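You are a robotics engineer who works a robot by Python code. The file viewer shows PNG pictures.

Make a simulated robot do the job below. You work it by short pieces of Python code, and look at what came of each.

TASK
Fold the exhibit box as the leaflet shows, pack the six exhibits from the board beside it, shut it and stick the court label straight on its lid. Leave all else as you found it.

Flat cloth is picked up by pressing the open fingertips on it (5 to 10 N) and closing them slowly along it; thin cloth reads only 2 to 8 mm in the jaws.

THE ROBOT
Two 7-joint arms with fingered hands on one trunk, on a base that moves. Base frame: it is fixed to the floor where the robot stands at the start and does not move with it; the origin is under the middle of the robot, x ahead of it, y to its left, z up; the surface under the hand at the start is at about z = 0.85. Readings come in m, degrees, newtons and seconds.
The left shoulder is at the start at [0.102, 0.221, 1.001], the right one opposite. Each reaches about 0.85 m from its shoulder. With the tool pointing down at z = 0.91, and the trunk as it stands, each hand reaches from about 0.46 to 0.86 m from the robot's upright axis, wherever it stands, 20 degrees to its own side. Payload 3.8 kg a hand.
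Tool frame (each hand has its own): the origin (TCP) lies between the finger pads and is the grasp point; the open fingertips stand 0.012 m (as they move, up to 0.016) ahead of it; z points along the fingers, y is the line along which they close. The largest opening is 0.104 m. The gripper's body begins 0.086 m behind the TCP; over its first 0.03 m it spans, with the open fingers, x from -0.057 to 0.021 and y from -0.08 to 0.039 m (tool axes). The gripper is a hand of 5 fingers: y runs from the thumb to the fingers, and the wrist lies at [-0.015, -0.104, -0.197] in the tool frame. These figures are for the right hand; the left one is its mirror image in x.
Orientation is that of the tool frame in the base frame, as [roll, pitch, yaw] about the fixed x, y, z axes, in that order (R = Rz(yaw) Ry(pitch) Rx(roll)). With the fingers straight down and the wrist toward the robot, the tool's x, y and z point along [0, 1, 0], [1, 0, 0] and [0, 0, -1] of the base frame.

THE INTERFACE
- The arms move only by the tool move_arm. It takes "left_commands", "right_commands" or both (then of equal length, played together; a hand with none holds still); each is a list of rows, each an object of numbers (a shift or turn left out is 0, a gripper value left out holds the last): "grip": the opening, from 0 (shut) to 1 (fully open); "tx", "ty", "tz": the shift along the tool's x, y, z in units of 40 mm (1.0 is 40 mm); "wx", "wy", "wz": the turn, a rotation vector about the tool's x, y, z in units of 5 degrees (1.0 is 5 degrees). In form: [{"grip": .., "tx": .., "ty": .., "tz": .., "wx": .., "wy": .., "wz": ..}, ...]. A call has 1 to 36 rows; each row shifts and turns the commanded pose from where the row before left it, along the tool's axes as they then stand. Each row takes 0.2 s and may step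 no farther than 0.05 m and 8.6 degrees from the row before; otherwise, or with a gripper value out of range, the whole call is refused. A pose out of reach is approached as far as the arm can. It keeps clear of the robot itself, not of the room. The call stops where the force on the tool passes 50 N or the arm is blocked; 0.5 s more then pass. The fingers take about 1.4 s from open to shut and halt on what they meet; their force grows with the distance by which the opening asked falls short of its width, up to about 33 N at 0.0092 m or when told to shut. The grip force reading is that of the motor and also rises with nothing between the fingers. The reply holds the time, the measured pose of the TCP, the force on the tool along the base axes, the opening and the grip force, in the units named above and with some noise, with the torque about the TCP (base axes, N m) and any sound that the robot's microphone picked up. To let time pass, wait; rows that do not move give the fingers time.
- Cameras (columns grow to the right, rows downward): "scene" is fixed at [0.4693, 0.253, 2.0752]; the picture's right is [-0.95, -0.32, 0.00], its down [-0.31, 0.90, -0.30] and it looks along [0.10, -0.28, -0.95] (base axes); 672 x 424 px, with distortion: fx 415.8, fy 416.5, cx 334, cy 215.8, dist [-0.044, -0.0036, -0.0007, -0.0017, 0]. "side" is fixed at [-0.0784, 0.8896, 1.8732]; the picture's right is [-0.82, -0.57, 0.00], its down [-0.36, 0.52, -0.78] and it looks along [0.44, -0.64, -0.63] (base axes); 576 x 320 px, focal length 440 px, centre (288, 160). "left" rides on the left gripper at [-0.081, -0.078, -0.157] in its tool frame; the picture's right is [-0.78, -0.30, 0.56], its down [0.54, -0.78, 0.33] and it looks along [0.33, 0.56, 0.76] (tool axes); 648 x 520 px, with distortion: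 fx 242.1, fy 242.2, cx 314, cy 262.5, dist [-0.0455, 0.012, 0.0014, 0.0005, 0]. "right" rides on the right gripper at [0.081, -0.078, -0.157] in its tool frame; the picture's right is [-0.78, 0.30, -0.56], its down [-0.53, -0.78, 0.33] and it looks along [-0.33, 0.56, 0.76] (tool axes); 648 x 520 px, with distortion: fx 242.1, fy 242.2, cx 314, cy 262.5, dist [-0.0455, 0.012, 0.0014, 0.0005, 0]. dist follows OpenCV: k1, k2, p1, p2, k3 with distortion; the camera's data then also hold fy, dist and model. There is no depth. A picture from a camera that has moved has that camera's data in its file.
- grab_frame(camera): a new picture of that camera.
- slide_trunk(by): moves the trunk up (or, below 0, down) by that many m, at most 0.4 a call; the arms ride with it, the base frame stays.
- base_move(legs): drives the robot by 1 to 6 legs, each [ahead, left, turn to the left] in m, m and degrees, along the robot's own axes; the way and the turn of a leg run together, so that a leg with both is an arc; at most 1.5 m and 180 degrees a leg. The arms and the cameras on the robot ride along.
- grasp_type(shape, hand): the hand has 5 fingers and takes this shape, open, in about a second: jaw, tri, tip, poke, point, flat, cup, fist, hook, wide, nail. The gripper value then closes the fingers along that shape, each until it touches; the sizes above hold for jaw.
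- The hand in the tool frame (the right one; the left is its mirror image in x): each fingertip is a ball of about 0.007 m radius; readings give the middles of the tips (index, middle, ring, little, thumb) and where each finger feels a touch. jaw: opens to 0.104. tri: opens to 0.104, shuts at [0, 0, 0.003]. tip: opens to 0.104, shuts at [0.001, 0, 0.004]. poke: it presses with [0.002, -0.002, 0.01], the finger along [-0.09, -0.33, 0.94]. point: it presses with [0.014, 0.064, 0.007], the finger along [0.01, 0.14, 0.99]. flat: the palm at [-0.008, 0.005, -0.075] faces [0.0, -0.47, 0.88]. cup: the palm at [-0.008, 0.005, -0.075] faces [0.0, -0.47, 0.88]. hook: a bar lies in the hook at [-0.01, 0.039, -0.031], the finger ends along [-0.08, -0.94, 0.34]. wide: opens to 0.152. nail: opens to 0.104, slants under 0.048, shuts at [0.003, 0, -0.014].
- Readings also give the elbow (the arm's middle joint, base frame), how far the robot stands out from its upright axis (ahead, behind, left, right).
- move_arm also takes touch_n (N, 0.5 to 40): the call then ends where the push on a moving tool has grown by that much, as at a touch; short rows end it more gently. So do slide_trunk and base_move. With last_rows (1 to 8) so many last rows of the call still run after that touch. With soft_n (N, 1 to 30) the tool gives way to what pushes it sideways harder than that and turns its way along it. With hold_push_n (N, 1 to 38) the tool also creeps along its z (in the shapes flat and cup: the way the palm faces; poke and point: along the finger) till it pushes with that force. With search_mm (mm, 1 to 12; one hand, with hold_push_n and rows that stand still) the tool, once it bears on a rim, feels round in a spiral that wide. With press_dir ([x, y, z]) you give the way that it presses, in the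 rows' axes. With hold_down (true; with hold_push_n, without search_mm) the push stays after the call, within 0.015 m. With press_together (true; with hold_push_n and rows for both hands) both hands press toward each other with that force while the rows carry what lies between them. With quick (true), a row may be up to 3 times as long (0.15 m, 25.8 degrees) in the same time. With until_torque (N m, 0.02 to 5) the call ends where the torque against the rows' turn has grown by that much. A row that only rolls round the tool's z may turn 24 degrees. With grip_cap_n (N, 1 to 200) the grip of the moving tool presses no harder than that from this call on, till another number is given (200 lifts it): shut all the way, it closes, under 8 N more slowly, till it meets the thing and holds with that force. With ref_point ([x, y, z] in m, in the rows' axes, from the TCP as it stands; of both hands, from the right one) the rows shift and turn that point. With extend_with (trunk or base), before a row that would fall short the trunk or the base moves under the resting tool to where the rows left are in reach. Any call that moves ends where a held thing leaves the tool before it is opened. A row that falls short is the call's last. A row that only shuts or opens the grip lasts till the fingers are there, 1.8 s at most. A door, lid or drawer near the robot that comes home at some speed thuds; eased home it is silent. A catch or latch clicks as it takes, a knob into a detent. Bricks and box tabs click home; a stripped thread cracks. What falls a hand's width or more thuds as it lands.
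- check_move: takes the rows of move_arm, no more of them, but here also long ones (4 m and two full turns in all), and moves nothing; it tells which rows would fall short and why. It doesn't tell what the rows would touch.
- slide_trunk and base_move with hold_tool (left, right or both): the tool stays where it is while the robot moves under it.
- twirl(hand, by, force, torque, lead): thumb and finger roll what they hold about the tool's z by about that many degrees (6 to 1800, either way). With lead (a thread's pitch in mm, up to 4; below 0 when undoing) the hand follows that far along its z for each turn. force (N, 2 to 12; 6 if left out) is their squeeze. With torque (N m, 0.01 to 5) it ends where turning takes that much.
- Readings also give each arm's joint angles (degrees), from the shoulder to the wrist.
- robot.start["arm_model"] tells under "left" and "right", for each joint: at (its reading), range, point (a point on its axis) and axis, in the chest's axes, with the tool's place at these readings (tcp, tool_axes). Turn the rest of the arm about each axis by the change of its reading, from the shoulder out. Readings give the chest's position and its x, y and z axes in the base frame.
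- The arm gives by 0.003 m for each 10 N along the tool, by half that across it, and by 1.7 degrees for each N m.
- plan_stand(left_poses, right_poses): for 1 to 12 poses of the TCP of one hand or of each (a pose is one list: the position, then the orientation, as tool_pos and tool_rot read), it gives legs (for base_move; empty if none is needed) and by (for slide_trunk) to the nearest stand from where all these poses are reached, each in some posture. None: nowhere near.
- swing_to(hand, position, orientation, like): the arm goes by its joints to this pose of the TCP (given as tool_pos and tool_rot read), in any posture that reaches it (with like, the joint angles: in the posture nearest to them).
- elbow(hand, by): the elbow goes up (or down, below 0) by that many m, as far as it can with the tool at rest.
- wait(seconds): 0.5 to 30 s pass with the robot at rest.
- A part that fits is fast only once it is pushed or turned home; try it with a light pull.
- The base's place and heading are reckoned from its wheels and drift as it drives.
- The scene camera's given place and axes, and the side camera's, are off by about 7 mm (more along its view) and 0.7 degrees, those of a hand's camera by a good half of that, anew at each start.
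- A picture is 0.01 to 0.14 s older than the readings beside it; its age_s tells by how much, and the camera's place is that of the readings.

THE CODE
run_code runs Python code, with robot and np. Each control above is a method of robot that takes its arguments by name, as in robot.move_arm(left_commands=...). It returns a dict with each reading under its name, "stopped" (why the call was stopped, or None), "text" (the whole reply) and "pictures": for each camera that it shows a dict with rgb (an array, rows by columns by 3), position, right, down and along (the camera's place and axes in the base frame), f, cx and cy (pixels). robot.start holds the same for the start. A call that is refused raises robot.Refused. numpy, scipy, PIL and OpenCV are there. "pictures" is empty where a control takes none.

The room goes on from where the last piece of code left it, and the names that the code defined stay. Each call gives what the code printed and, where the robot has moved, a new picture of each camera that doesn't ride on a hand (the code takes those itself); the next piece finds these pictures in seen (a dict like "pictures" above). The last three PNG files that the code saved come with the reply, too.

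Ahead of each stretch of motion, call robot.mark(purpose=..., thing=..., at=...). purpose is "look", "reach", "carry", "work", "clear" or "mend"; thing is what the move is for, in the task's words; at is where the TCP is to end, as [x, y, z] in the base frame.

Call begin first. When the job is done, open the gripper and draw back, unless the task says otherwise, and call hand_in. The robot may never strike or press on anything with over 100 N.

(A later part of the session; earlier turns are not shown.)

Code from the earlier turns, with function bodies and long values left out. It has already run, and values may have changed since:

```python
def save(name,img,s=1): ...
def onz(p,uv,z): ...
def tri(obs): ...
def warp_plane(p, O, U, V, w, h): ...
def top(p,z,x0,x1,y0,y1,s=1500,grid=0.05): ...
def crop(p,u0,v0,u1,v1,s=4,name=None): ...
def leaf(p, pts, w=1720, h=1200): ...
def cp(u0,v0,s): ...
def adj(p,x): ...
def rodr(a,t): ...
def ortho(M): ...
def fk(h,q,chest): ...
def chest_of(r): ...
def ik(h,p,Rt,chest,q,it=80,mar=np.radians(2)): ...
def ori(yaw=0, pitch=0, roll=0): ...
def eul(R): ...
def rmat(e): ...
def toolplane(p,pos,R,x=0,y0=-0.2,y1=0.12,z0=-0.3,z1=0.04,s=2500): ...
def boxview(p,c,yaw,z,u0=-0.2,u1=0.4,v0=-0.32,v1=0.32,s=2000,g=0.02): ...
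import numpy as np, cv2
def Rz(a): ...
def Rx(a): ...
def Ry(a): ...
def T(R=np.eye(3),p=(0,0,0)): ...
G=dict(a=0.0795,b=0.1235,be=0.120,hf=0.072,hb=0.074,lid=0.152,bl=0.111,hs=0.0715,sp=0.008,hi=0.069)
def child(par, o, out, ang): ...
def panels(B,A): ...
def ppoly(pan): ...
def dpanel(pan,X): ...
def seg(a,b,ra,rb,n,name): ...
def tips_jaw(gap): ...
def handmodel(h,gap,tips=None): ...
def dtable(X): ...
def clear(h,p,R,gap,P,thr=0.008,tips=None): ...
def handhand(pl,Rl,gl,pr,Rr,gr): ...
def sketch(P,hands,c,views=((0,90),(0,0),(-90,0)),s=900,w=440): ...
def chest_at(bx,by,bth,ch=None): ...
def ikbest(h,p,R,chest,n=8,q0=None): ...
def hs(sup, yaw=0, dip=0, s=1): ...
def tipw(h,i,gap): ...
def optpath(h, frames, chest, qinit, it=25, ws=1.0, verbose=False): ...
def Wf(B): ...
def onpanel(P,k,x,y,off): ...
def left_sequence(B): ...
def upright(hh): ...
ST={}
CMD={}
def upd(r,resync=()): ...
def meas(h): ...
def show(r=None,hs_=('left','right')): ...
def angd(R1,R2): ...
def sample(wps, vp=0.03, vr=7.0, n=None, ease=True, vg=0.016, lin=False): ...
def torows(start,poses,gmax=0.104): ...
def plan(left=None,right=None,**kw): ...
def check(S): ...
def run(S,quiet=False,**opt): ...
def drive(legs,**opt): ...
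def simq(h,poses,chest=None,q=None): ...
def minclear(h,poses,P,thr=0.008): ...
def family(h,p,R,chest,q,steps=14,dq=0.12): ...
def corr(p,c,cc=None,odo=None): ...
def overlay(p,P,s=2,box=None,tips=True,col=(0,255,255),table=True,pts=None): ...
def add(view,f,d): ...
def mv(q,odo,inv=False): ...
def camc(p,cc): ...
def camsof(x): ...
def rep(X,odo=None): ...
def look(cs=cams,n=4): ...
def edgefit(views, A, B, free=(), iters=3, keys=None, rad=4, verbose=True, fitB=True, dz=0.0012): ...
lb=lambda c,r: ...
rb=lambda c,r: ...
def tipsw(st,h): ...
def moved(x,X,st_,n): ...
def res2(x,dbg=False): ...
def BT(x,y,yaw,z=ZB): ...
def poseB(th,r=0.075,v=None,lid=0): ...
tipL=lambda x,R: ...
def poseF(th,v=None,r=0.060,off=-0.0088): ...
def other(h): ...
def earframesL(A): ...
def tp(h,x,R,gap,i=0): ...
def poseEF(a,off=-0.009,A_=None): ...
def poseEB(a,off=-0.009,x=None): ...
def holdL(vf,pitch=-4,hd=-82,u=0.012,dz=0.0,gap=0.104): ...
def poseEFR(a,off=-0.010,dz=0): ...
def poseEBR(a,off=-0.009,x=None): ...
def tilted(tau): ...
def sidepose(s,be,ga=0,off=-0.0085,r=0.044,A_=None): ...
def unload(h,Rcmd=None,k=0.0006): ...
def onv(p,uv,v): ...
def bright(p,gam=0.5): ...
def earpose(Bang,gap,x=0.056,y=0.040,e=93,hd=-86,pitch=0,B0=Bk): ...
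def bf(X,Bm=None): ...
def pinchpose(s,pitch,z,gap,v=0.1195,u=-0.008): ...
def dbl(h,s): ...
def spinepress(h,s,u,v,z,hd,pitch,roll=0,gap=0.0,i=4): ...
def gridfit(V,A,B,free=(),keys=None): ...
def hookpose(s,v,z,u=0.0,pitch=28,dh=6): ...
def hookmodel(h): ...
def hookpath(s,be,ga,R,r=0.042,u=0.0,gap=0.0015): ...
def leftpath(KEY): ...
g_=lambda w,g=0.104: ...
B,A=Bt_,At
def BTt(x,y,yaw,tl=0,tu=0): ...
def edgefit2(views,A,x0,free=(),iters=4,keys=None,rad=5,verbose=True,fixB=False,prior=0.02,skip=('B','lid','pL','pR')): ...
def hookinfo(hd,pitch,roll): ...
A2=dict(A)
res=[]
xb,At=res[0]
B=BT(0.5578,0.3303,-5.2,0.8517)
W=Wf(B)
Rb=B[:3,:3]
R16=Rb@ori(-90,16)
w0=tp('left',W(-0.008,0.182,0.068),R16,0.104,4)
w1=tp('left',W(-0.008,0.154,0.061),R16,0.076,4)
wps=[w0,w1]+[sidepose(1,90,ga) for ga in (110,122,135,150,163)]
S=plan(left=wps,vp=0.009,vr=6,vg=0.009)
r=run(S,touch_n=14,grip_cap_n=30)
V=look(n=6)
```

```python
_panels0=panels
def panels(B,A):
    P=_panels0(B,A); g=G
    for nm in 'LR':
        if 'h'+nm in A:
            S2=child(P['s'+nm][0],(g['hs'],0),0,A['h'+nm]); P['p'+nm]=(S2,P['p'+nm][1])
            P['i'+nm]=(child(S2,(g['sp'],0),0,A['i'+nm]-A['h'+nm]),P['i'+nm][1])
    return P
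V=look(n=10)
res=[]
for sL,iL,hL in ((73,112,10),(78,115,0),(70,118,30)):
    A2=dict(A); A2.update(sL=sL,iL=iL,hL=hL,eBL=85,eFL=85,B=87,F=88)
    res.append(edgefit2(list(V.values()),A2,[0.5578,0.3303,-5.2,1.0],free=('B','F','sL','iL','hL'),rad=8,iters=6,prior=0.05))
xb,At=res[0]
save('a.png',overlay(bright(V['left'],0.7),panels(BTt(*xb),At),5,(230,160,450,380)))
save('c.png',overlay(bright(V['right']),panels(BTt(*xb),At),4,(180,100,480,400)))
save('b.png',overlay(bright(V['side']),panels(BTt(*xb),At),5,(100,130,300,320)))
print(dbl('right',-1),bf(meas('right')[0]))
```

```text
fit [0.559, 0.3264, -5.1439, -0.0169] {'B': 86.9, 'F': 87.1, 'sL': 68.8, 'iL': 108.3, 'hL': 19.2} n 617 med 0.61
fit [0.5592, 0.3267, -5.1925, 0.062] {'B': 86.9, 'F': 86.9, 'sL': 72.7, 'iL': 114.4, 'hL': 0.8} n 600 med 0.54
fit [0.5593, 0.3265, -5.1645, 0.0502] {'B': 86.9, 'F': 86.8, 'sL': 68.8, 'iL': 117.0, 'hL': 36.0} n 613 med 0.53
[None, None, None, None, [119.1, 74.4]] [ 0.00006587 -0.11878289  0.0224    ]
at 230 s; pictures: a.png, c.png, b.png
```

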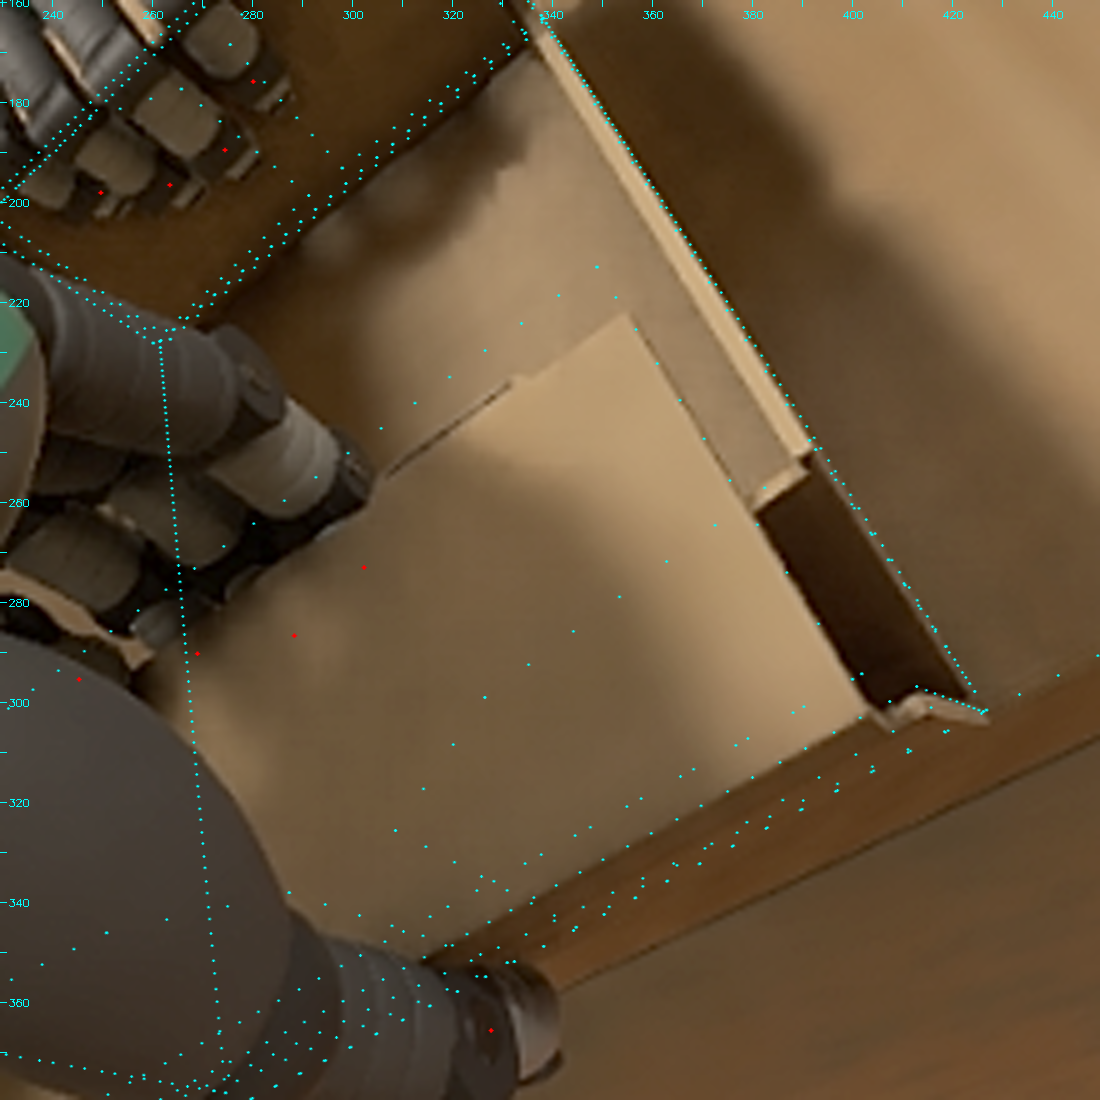

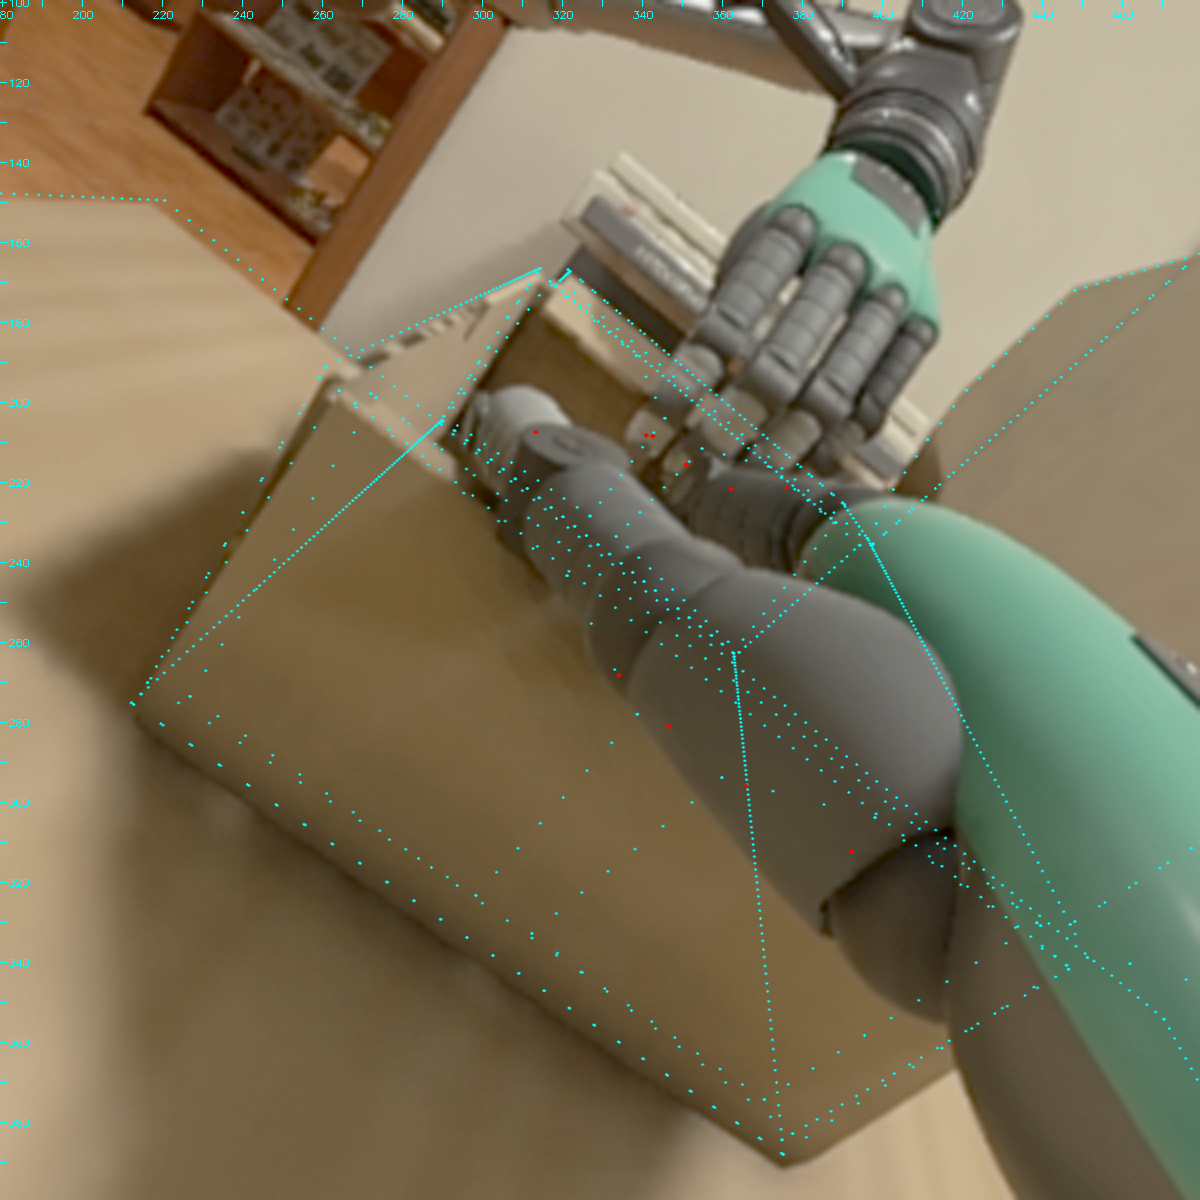

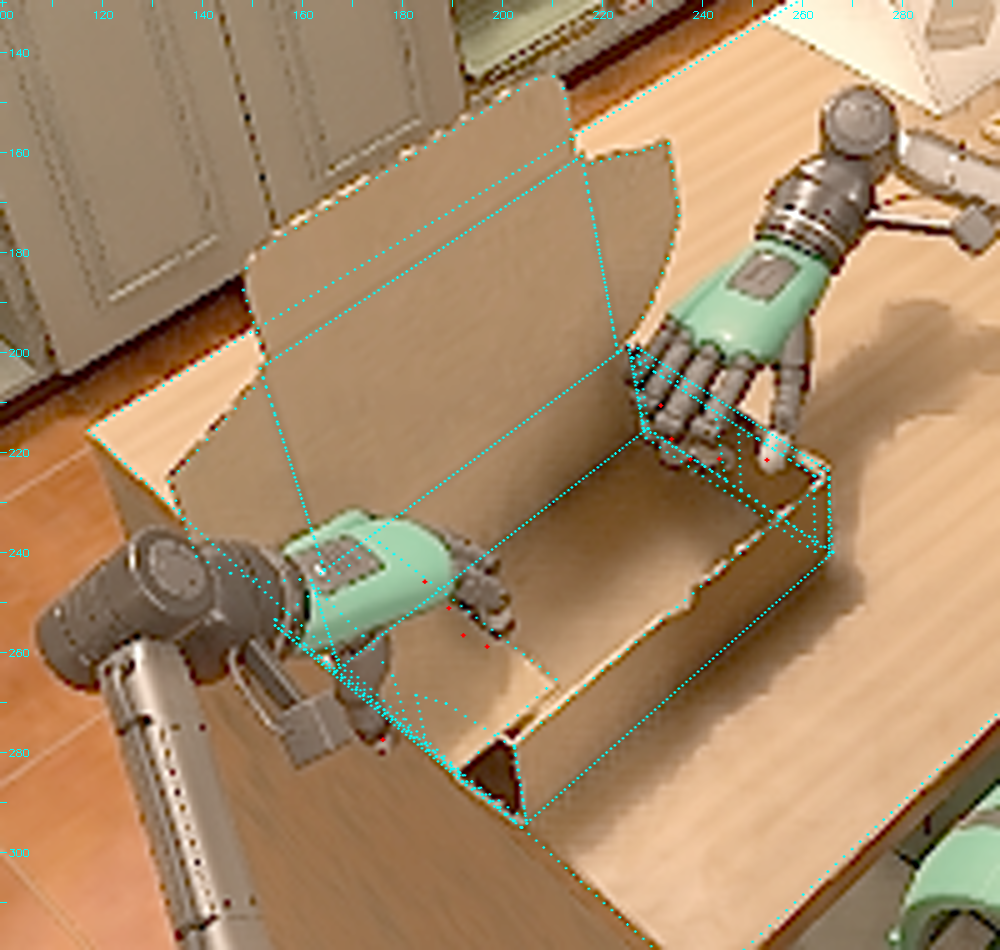

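```python
B=BT(0.5591,0.3265,-5.15,0.8517); W=Wf(B); Rb=B[:3,:3]
pL,RL=meas('left'); CMD['left'][2]=0.066
th=bf(RL@np.array(ST['left_fingertips'][4])+pL); print(th)
Rp=lambda a:Rb@ori(-90,a)
a0=tp('left',W(-0.008,th[1]+0.001,th[2]),Rp(11),0.086,4)
a1=tp('left',W(-0.008,th[1],0.054),Rp(24),0.086,4)
a2=tp('left',W(-0.008,0.146,0.056),Rp(25),0.072,4)
a3=tp('left',W(-0.008,0.1335,0.056),Rp(24),0.058,4)
for a in (a0,a1,a2,a3): print(np.round(bf(a[0]+a[1]@tipw('left',1,a[2])),4))
S=plan(left=[a0,a1,a2,a3],vp=0.008,vr=5,vg=0.009); check(S)
robot.mark(purpose='mend',thing='left inner flap of the exhibit box',at=[float(x) for x in a3[0]])
r=run(S); print(r['right_force'],dbl('left',1),bf(meas('left')[0]))
V=look(n=6)
A2=dict(A); A2.update(sL=88,iL=105,hL=40,eBL=88,eFL=88,B=87,F=87)
xb,At=edgefit2(list(V.values()),A2,[0.559,0.3265,-5.15,0.0],free=('sL','iL'),rad=8,iters=6,prior=0.05)
save('a.png',overlay(bright(V['left'],0.7),panels(BTt(*xb),At),5,(230,160,450,380)))
save('c.png',crop(bright(V['right']),270,110,450,260,6))
```

```text
[-0.00829205  0.15051471  0.04289908]
[0.003  0.052  0.0604]
[0.003  0.0575 0.0934]
[0.003  0.0664 0.0912]
[0.003  0.0662 0.0843]
check 10 rows: every row is in reach
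left fingertips at the last pose, as now bent (base frame): [[0.551, 0.399, 0.939], [0.569, 0.402, 0.938], [0.585, 0.397, 0.942], [0.601, 0.4, 0.953], [0.561, 0.463, 0.908]]
t 232.5 stopped: None
  left [0.5609, 0.4313, 0.928] [155.7, 0.7, -4.7] err [0.6 2.6 0.3] 0.9 F [1.4, 7.3, -0.3] T [0.12, -0.04, 0.02] gap 0.0261 29.9 q [ 55  48 -28  85 115 -85 -65] el [0.2923, 0.7004, 0.9775]
   left_touch : [None, None, None, None, [0.0018, -0.0207, 0.0073]]
   right_touch : [None, None, None, None, [0.0444, 0.0264, -0.0463]]
   left joints allow a turn about the tool's z of : [110.0, -250.0]
[0.0, -5.1, 9.3] [None, None, None, None, [120.4, 61.1]] [-0.00761448  0.10453851  0.0763    ]
fit [0.5584, 0.318, -5.8479, -0.1523] {'sL': 85.6, 'iL': 115.6} n 580 med 1.04
at 233 s; pictures: scene, side, a.png, c.png
```

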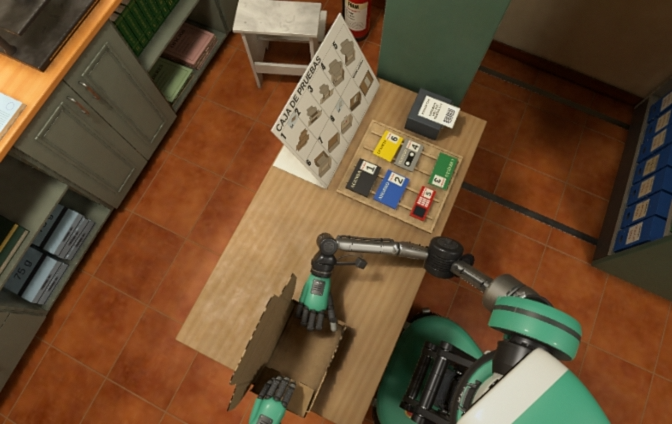

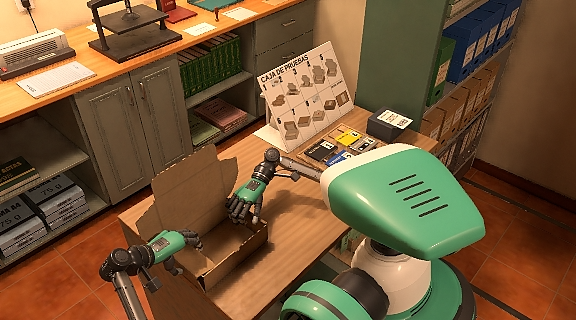

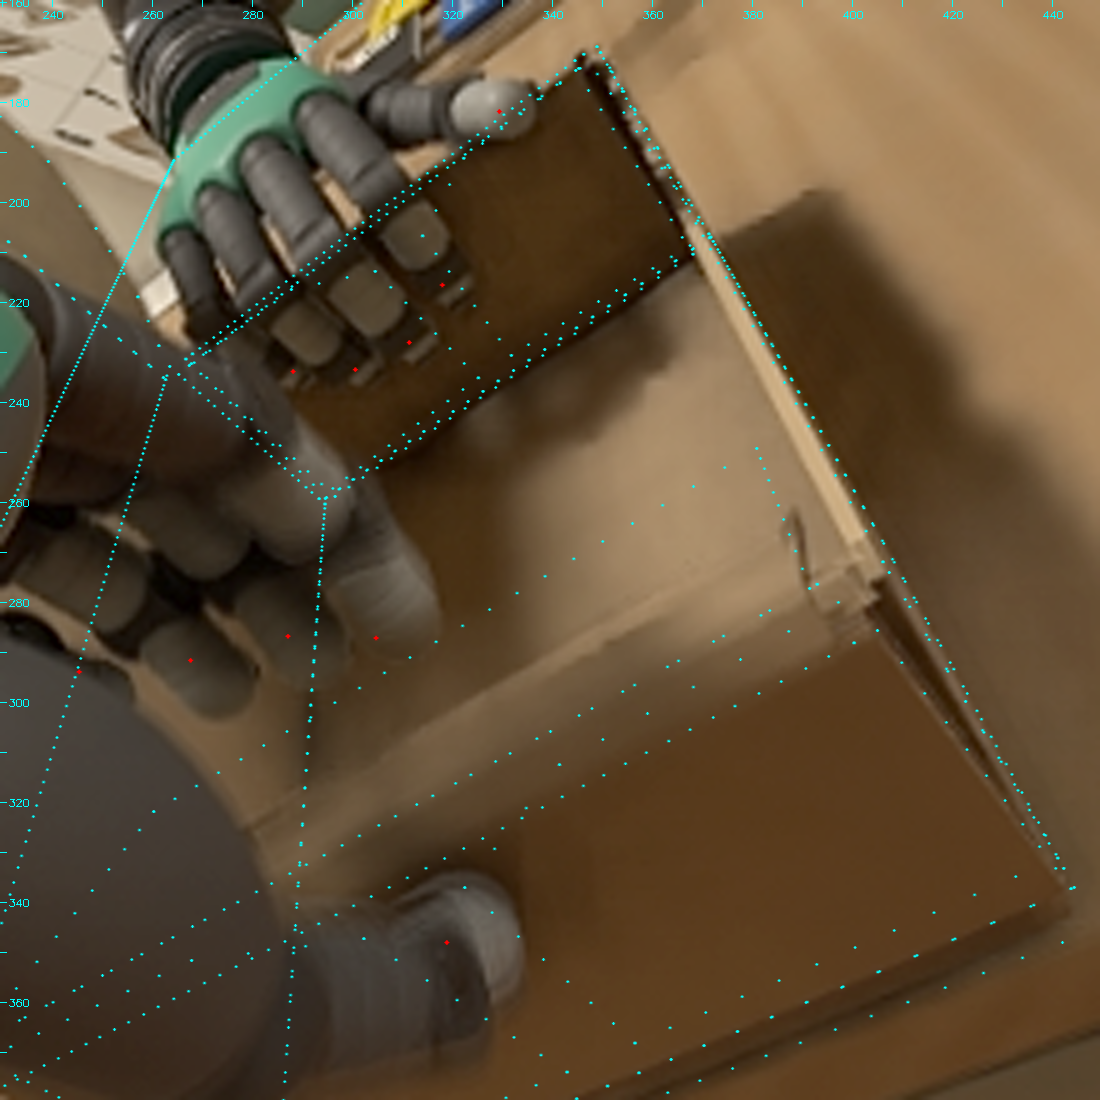

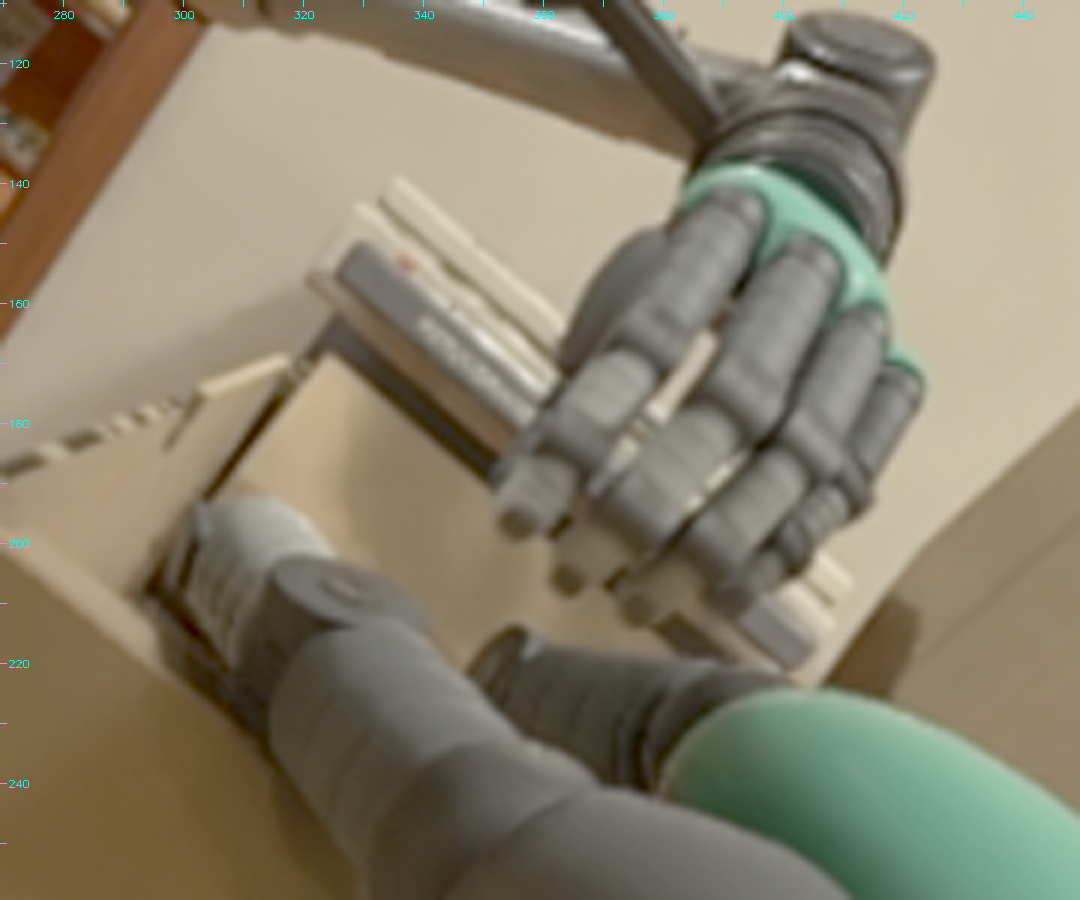

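```python
r=robot.wait(seconds=0.5); ST.clear(); upd(r,()); show(r); print(r['left_fingertips'],CMD['left'][2]); print(dbl('left',1))
V=look(n=6)
A2=dict(A); A2.update(sL=88,iL=135,hL=40,eBL=88,eFL=88,B=87,F=87)
xb,At=edgefit2(list(V.values()),A2,[0.5584,0.320,-5.8,0.0],free=('sL','iL'),rad=8,iters=6,prior=0.05)
save('a.png',overlay(bright(V['left'],0.7),panels(BTt(*xb),At),5,(230,160,450,380)))
save('c.png',overlay(bright(V['right']),panels(BTt(*xb),At),6,(270,110,450,260)))
save('b.png',overlay(bright(V['scene']),panels(BTt(*xb),At),10,(240,350,340,424)))
```

```text
t 233.9 stopped: None
  left [0.559, 0.4295, 0.9276] [155.6, 0.8, -4.9] err [-1.3  0.8 -0.1] 0.9 F [0.0, 1.3, -0.3] T [0.0, 0.01, 0.0] gap 0.0589 0.0 q [ 54  48 -28  85 115 -85 -65] el [0.2894, 0.6978, 0.9759]
  right [0.5469, 0.211, 0.8726] [151.3, -1.3, -174.6] err [ 1.8 -1.4 11. ] 0.6 F [-2.8, -0.9, 8.6] T [0.03, 0.21, 0.03] gap 0.0363 0.1 q [ 60  22 -37  70 106 -86 -72] el [0.265, -0.0497, 0.9386]
   left_mean force : [-0.52, 0.89, -0.11]
   left_touch : [None, None, None, None, [-0.0003, -0.0293, 0.0052]]
   right_mean force : [-1.87, -1.43, 8.06]
   right_touch : [None, None, None, None, [0.042, 0.0252, -0.0456]]
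[[-0.0059, 0.0353, 0.0035], [0.0101, 0.0364, 0.0043], [0.0276, 0.0359, 0.0003], [0.0436, 0.0389, -0.0121], [0.0001, -0.0368, 0.0027]] 0.058
[None, None, None, None, [127.1, 59.1]]
fit [0.5589, 0.3214, -6.059, 0.4402] {'sL': 86.5, 'iL': 116.5} n 651 med 0.74
at 234 s; pictures: scene, side, a.png, c.png, b.png
```

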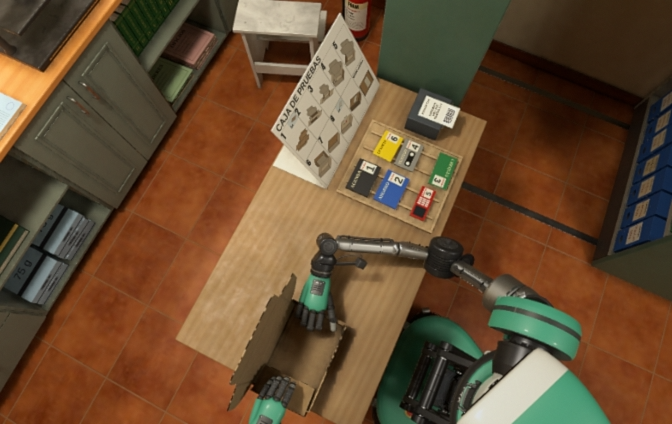

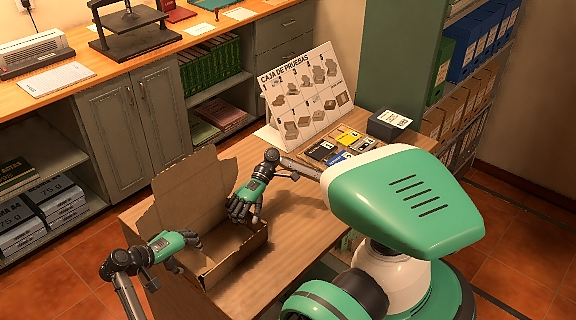

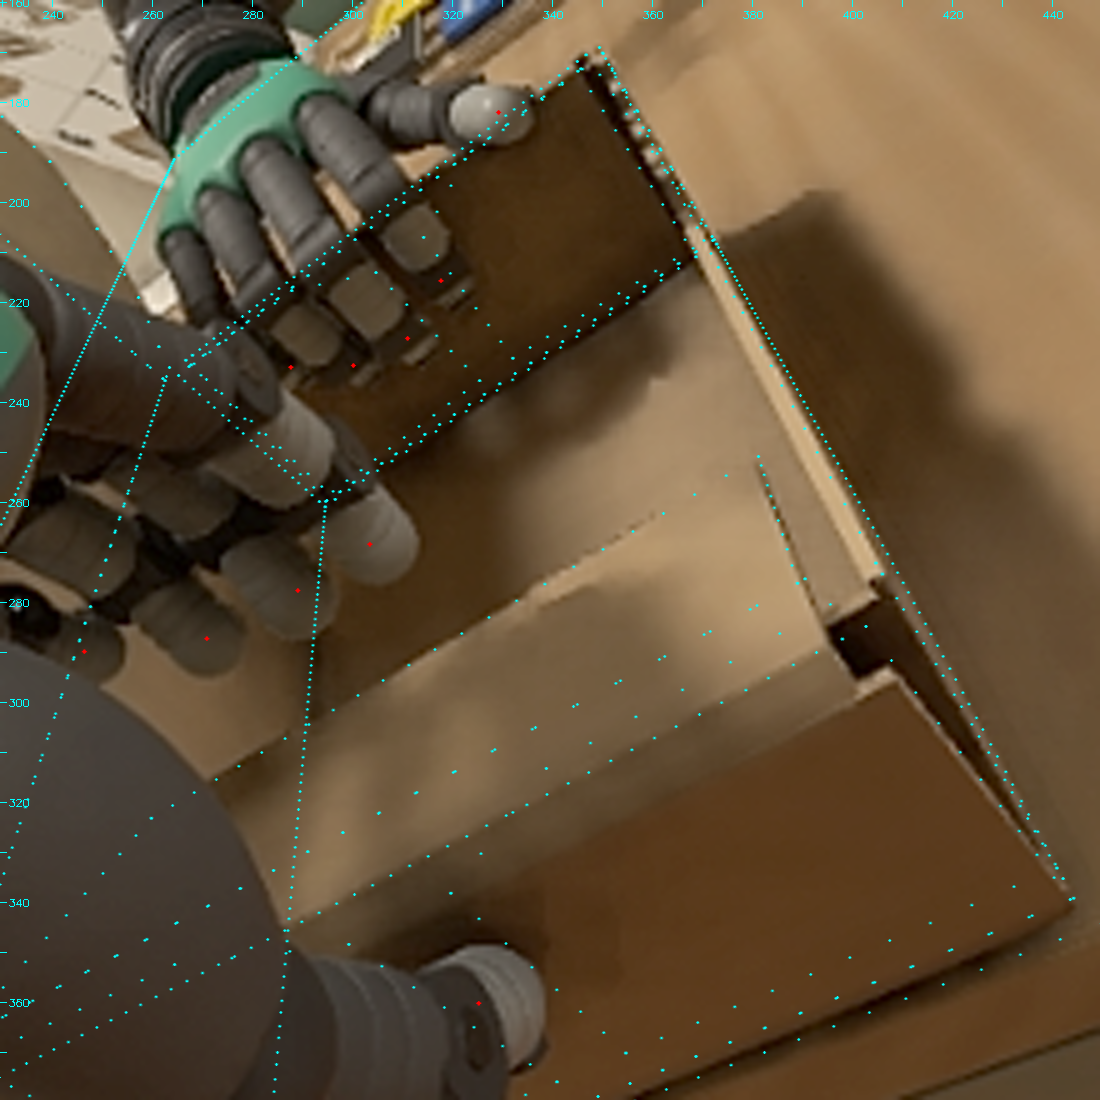

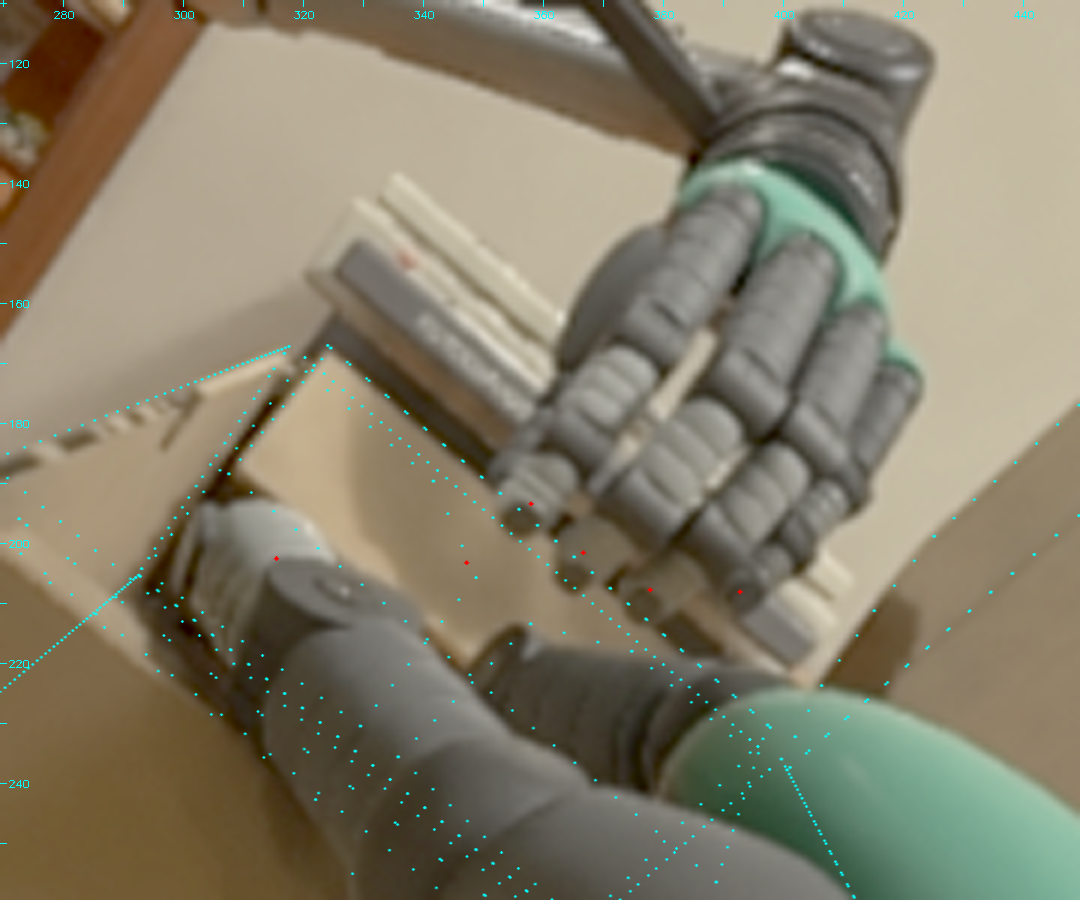

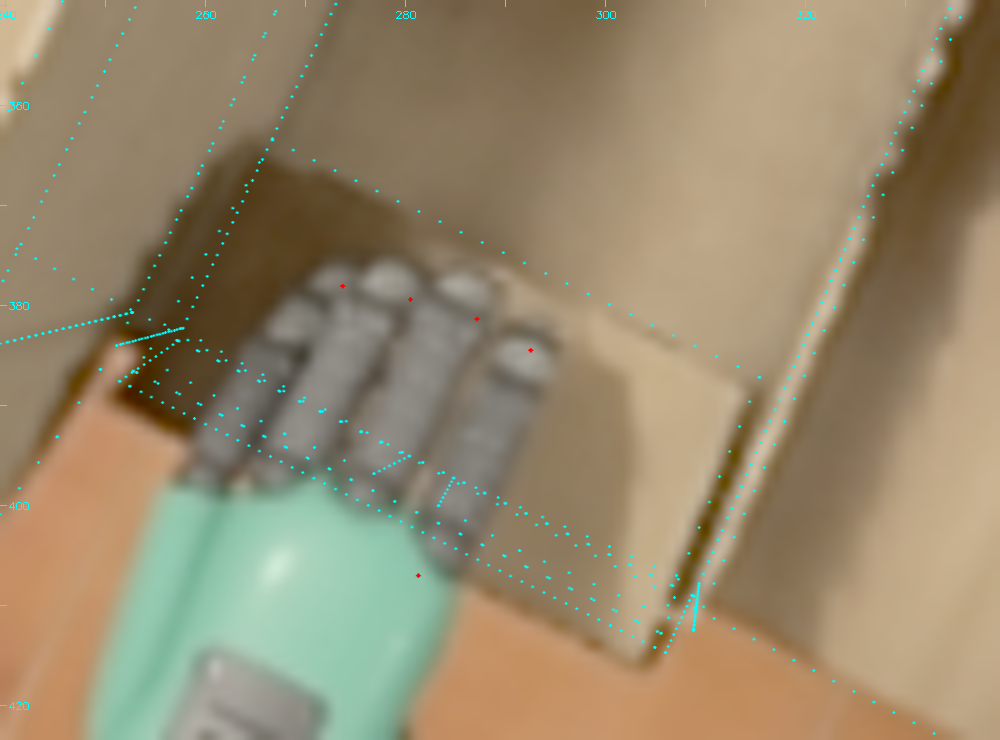

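```python
B=BT(0.5589,0.3212,-6.06,0.8517); W=Wf(B); Rb=B[:3,:3]
upd(r,('left',))
wps=[sidepose(1,90,ga) for ga in (112,124,137,150,163)]
wps[0]=tp('left',W(-0.008,0.1355,0.053),Rb@ori(-90,18),0.050,4)
for a in wps: print(np.round(bf(a[0]+a[1]@tipw('left',1,a[2])),4),np.round(bf(a[0]+a[1]@tipw('left',4,a[2])),4),round(a[2],3))
S=plan(left=wps,vp=0.007,vr=6,vg=0.007); check(S)
robot.mark(purpose='work',thing='left inner flap of the exhibit box',at=[float(x) for x in sidepose(1,90,178)[0]])
r=run(S,grip_cap_n=200); print(r['right_force'],dbl('left',1),bf(meas('left')[0]))
V=look(n=6)
save('b.png',crop(bright(V['scene']),240,350,340,424,10))
save('c.png',crop(bright(V['right']),270,110,450,260,6))
save('a.png',crop(bright(V['left'],0.7),230,160,450,380,5))
```

```text
[0.003  0.0732 0.0717] [-0.008   0.1355  0.053 ] 0.05
[0.003  0.0751 0.0572] [-0.008   0.1371  0.0448] 0.048
[0.003  0.0798 0.0477] [-0.008   0.136   0.0397] 0.042
[0.003  0.0864 0.0394] [-0.008   0.1352  0.0358] 0.034
[0.003  0.0946 0.0329] [-0.008   0.1345  0.0323] 0.025
check 8 rows: every row is in reach
left fingertips at the last pose, as now bent (base frame): [[0.554, 0.4, 0.889], [0.571, 0.399, 0.889], [0.588, 0.397, 0.893], [0.602, 0.393, 0.905], [0.568, 0.472, 0.886]]
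t 236.1 stopped: stopped in row 8 (left hand): the held thing left the tool; the commanded pose is now the measured one
  left [0.5646, 0.4324, 0.8914] [175.7, -0.3, -6.2] err [0. 0. 0.] 0.0 F [0.0, 0.4, -1.6] T [-0.01, -0.01, -0.02] gap 0.0314 7.2 q [ 62  47 -38  88  99 -89 -60] el [0.306, 0.6876, 0.9897]
   left_touch : [[-0.0053, 0.0182, 0.007], None, None, None, [0.0003, -0.0116, 0.0038]]
   right_touch : [None, None, None, None, [0.0433, 0.0257, -0.0444]]
   left joints allow a turn about the tool's z of : [120.0, -230.0]
   stopped in row 8 (left hand) : the held thing left the tool; the commanded pose is now the measured one
[-1.0, -0.9, 3.3] [[92.5, 34.1], None, None, None, [122.5, 35.0]] [-0.00607122  0.11118035  0.0397    ]
at 237 s; pictures: scene, side, b.png, c.png, a.png
```

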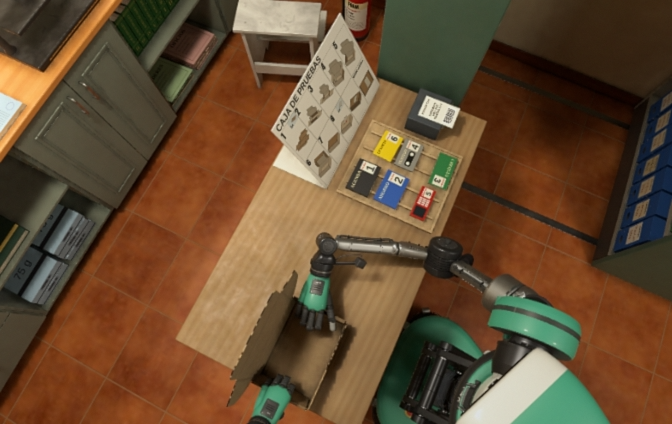

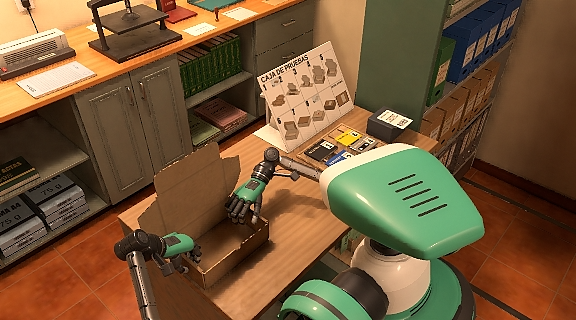

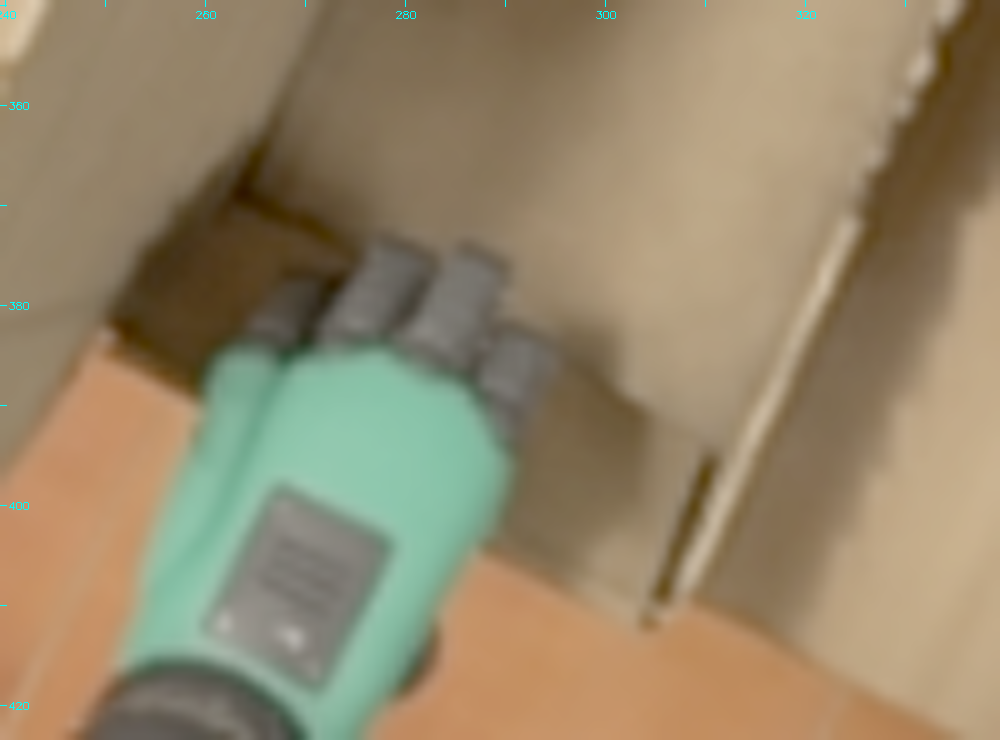

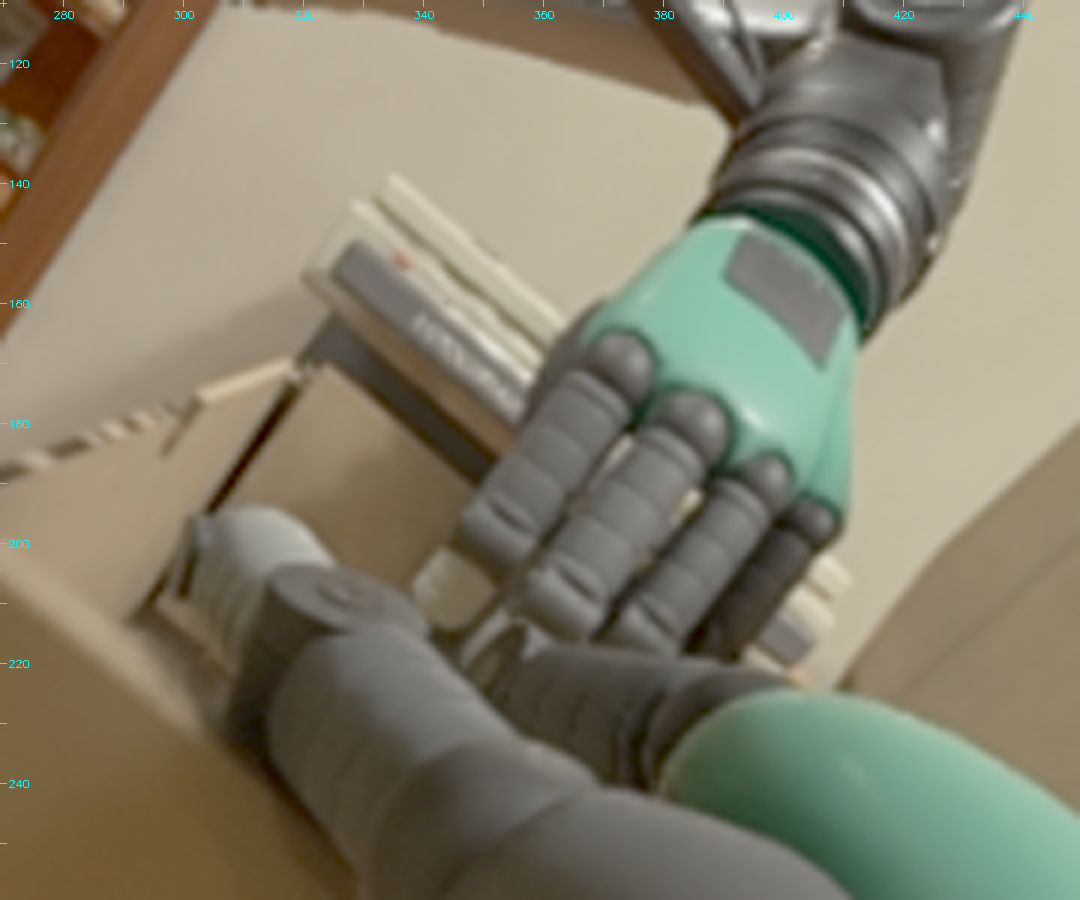

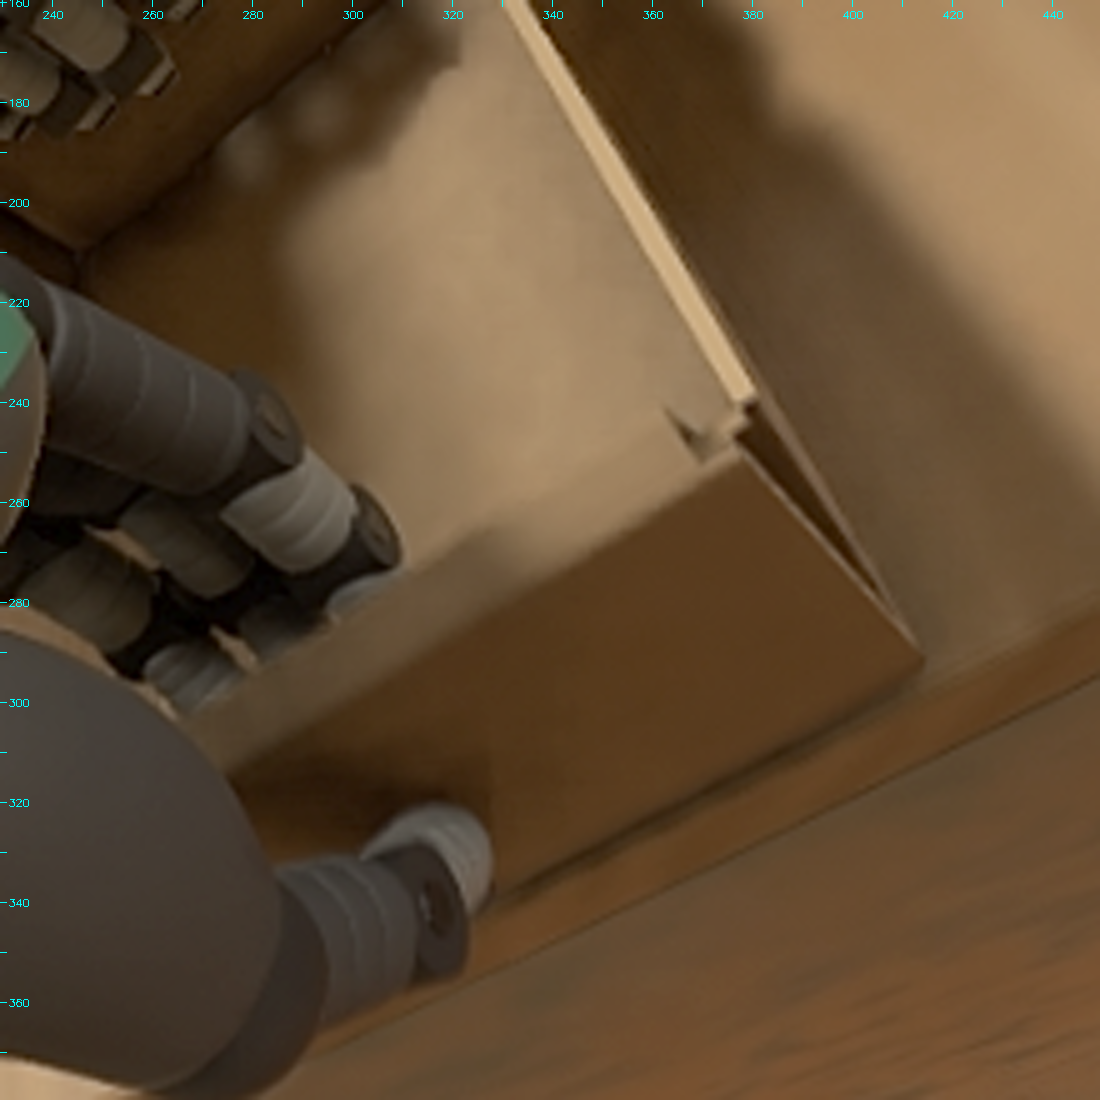

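```python
upd(r,('right',))
p=W(-0.006,0.1155,0.030); R=Rb@ori(-90,0)
S=plan(left=[(p,R,0.009)],vp=0.003,vg=0.004)
S['left']+=[(p,R,0.002)]
r=run(S); print(r['right_force'],dbl('left',1),bf(meas('left')[0]))
V=look(n=6)
A2=dict(A); A2.update(sL=89,iL=180,hL=60,eBL=90,eFL=90,B=87,F=88)
xb,At=edgefit2(list(V.values()),A2,[0.5589,0.317,-6.06,0.0],free=('B','F'),rad=6,iters=5,prior=0.05)
save('b.png',crop(bright(V['scene']),240,350,340,424,10))
save('c.png',crop(bright(V['right']),270,110,450,260,6))
save('a.png',crop(bright(V['left'],0.7),230,160,450,380,5))
```

```text
t 239.1 stopped: None
  left [0.5648, 0.4373, 0.8854] [179.8, -0.1, -6.6] err [-0.3  0.6  3.7] 0.6 F [-0.7, -1.4, 5.9] T [-0.01, 0.06, -0.18] gap 0.0114 33.4 q [ 63  47 -40  88  96 -90 -59] el [0.3116, 0.69, 0.9934]
   left_touch : [[-0.0046, 0.0078, 0.0028], [0.0101, 0.0087, 0.0017], [0.0266, 0.0068, 0.0001], [0.0424, 0.0071, -0.0132], [-0.001, -0.0019, 0.001]]
   right_touch : [None, None, None, None, [0.0422, 0.0209, -0.0479]]
   left joints allow a turn about the tool's z of : [120.0, -210.0]
[0.4, 1.4, 1.3] [[108.3, 30.9], [107.3, 32.0], [109.0, 33.7], [108.6, 47.0], [118.0, 32.7]] [-0.00638963  0.11607408  0.0337    ]
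fit [0.562, 0.3135, -5.9906, 0.4626] {'B': 86.5, 'F': 87.5} n 514 med 0.53
at 239 s; pictures: scene, side, b.png, c.png, a.png
```

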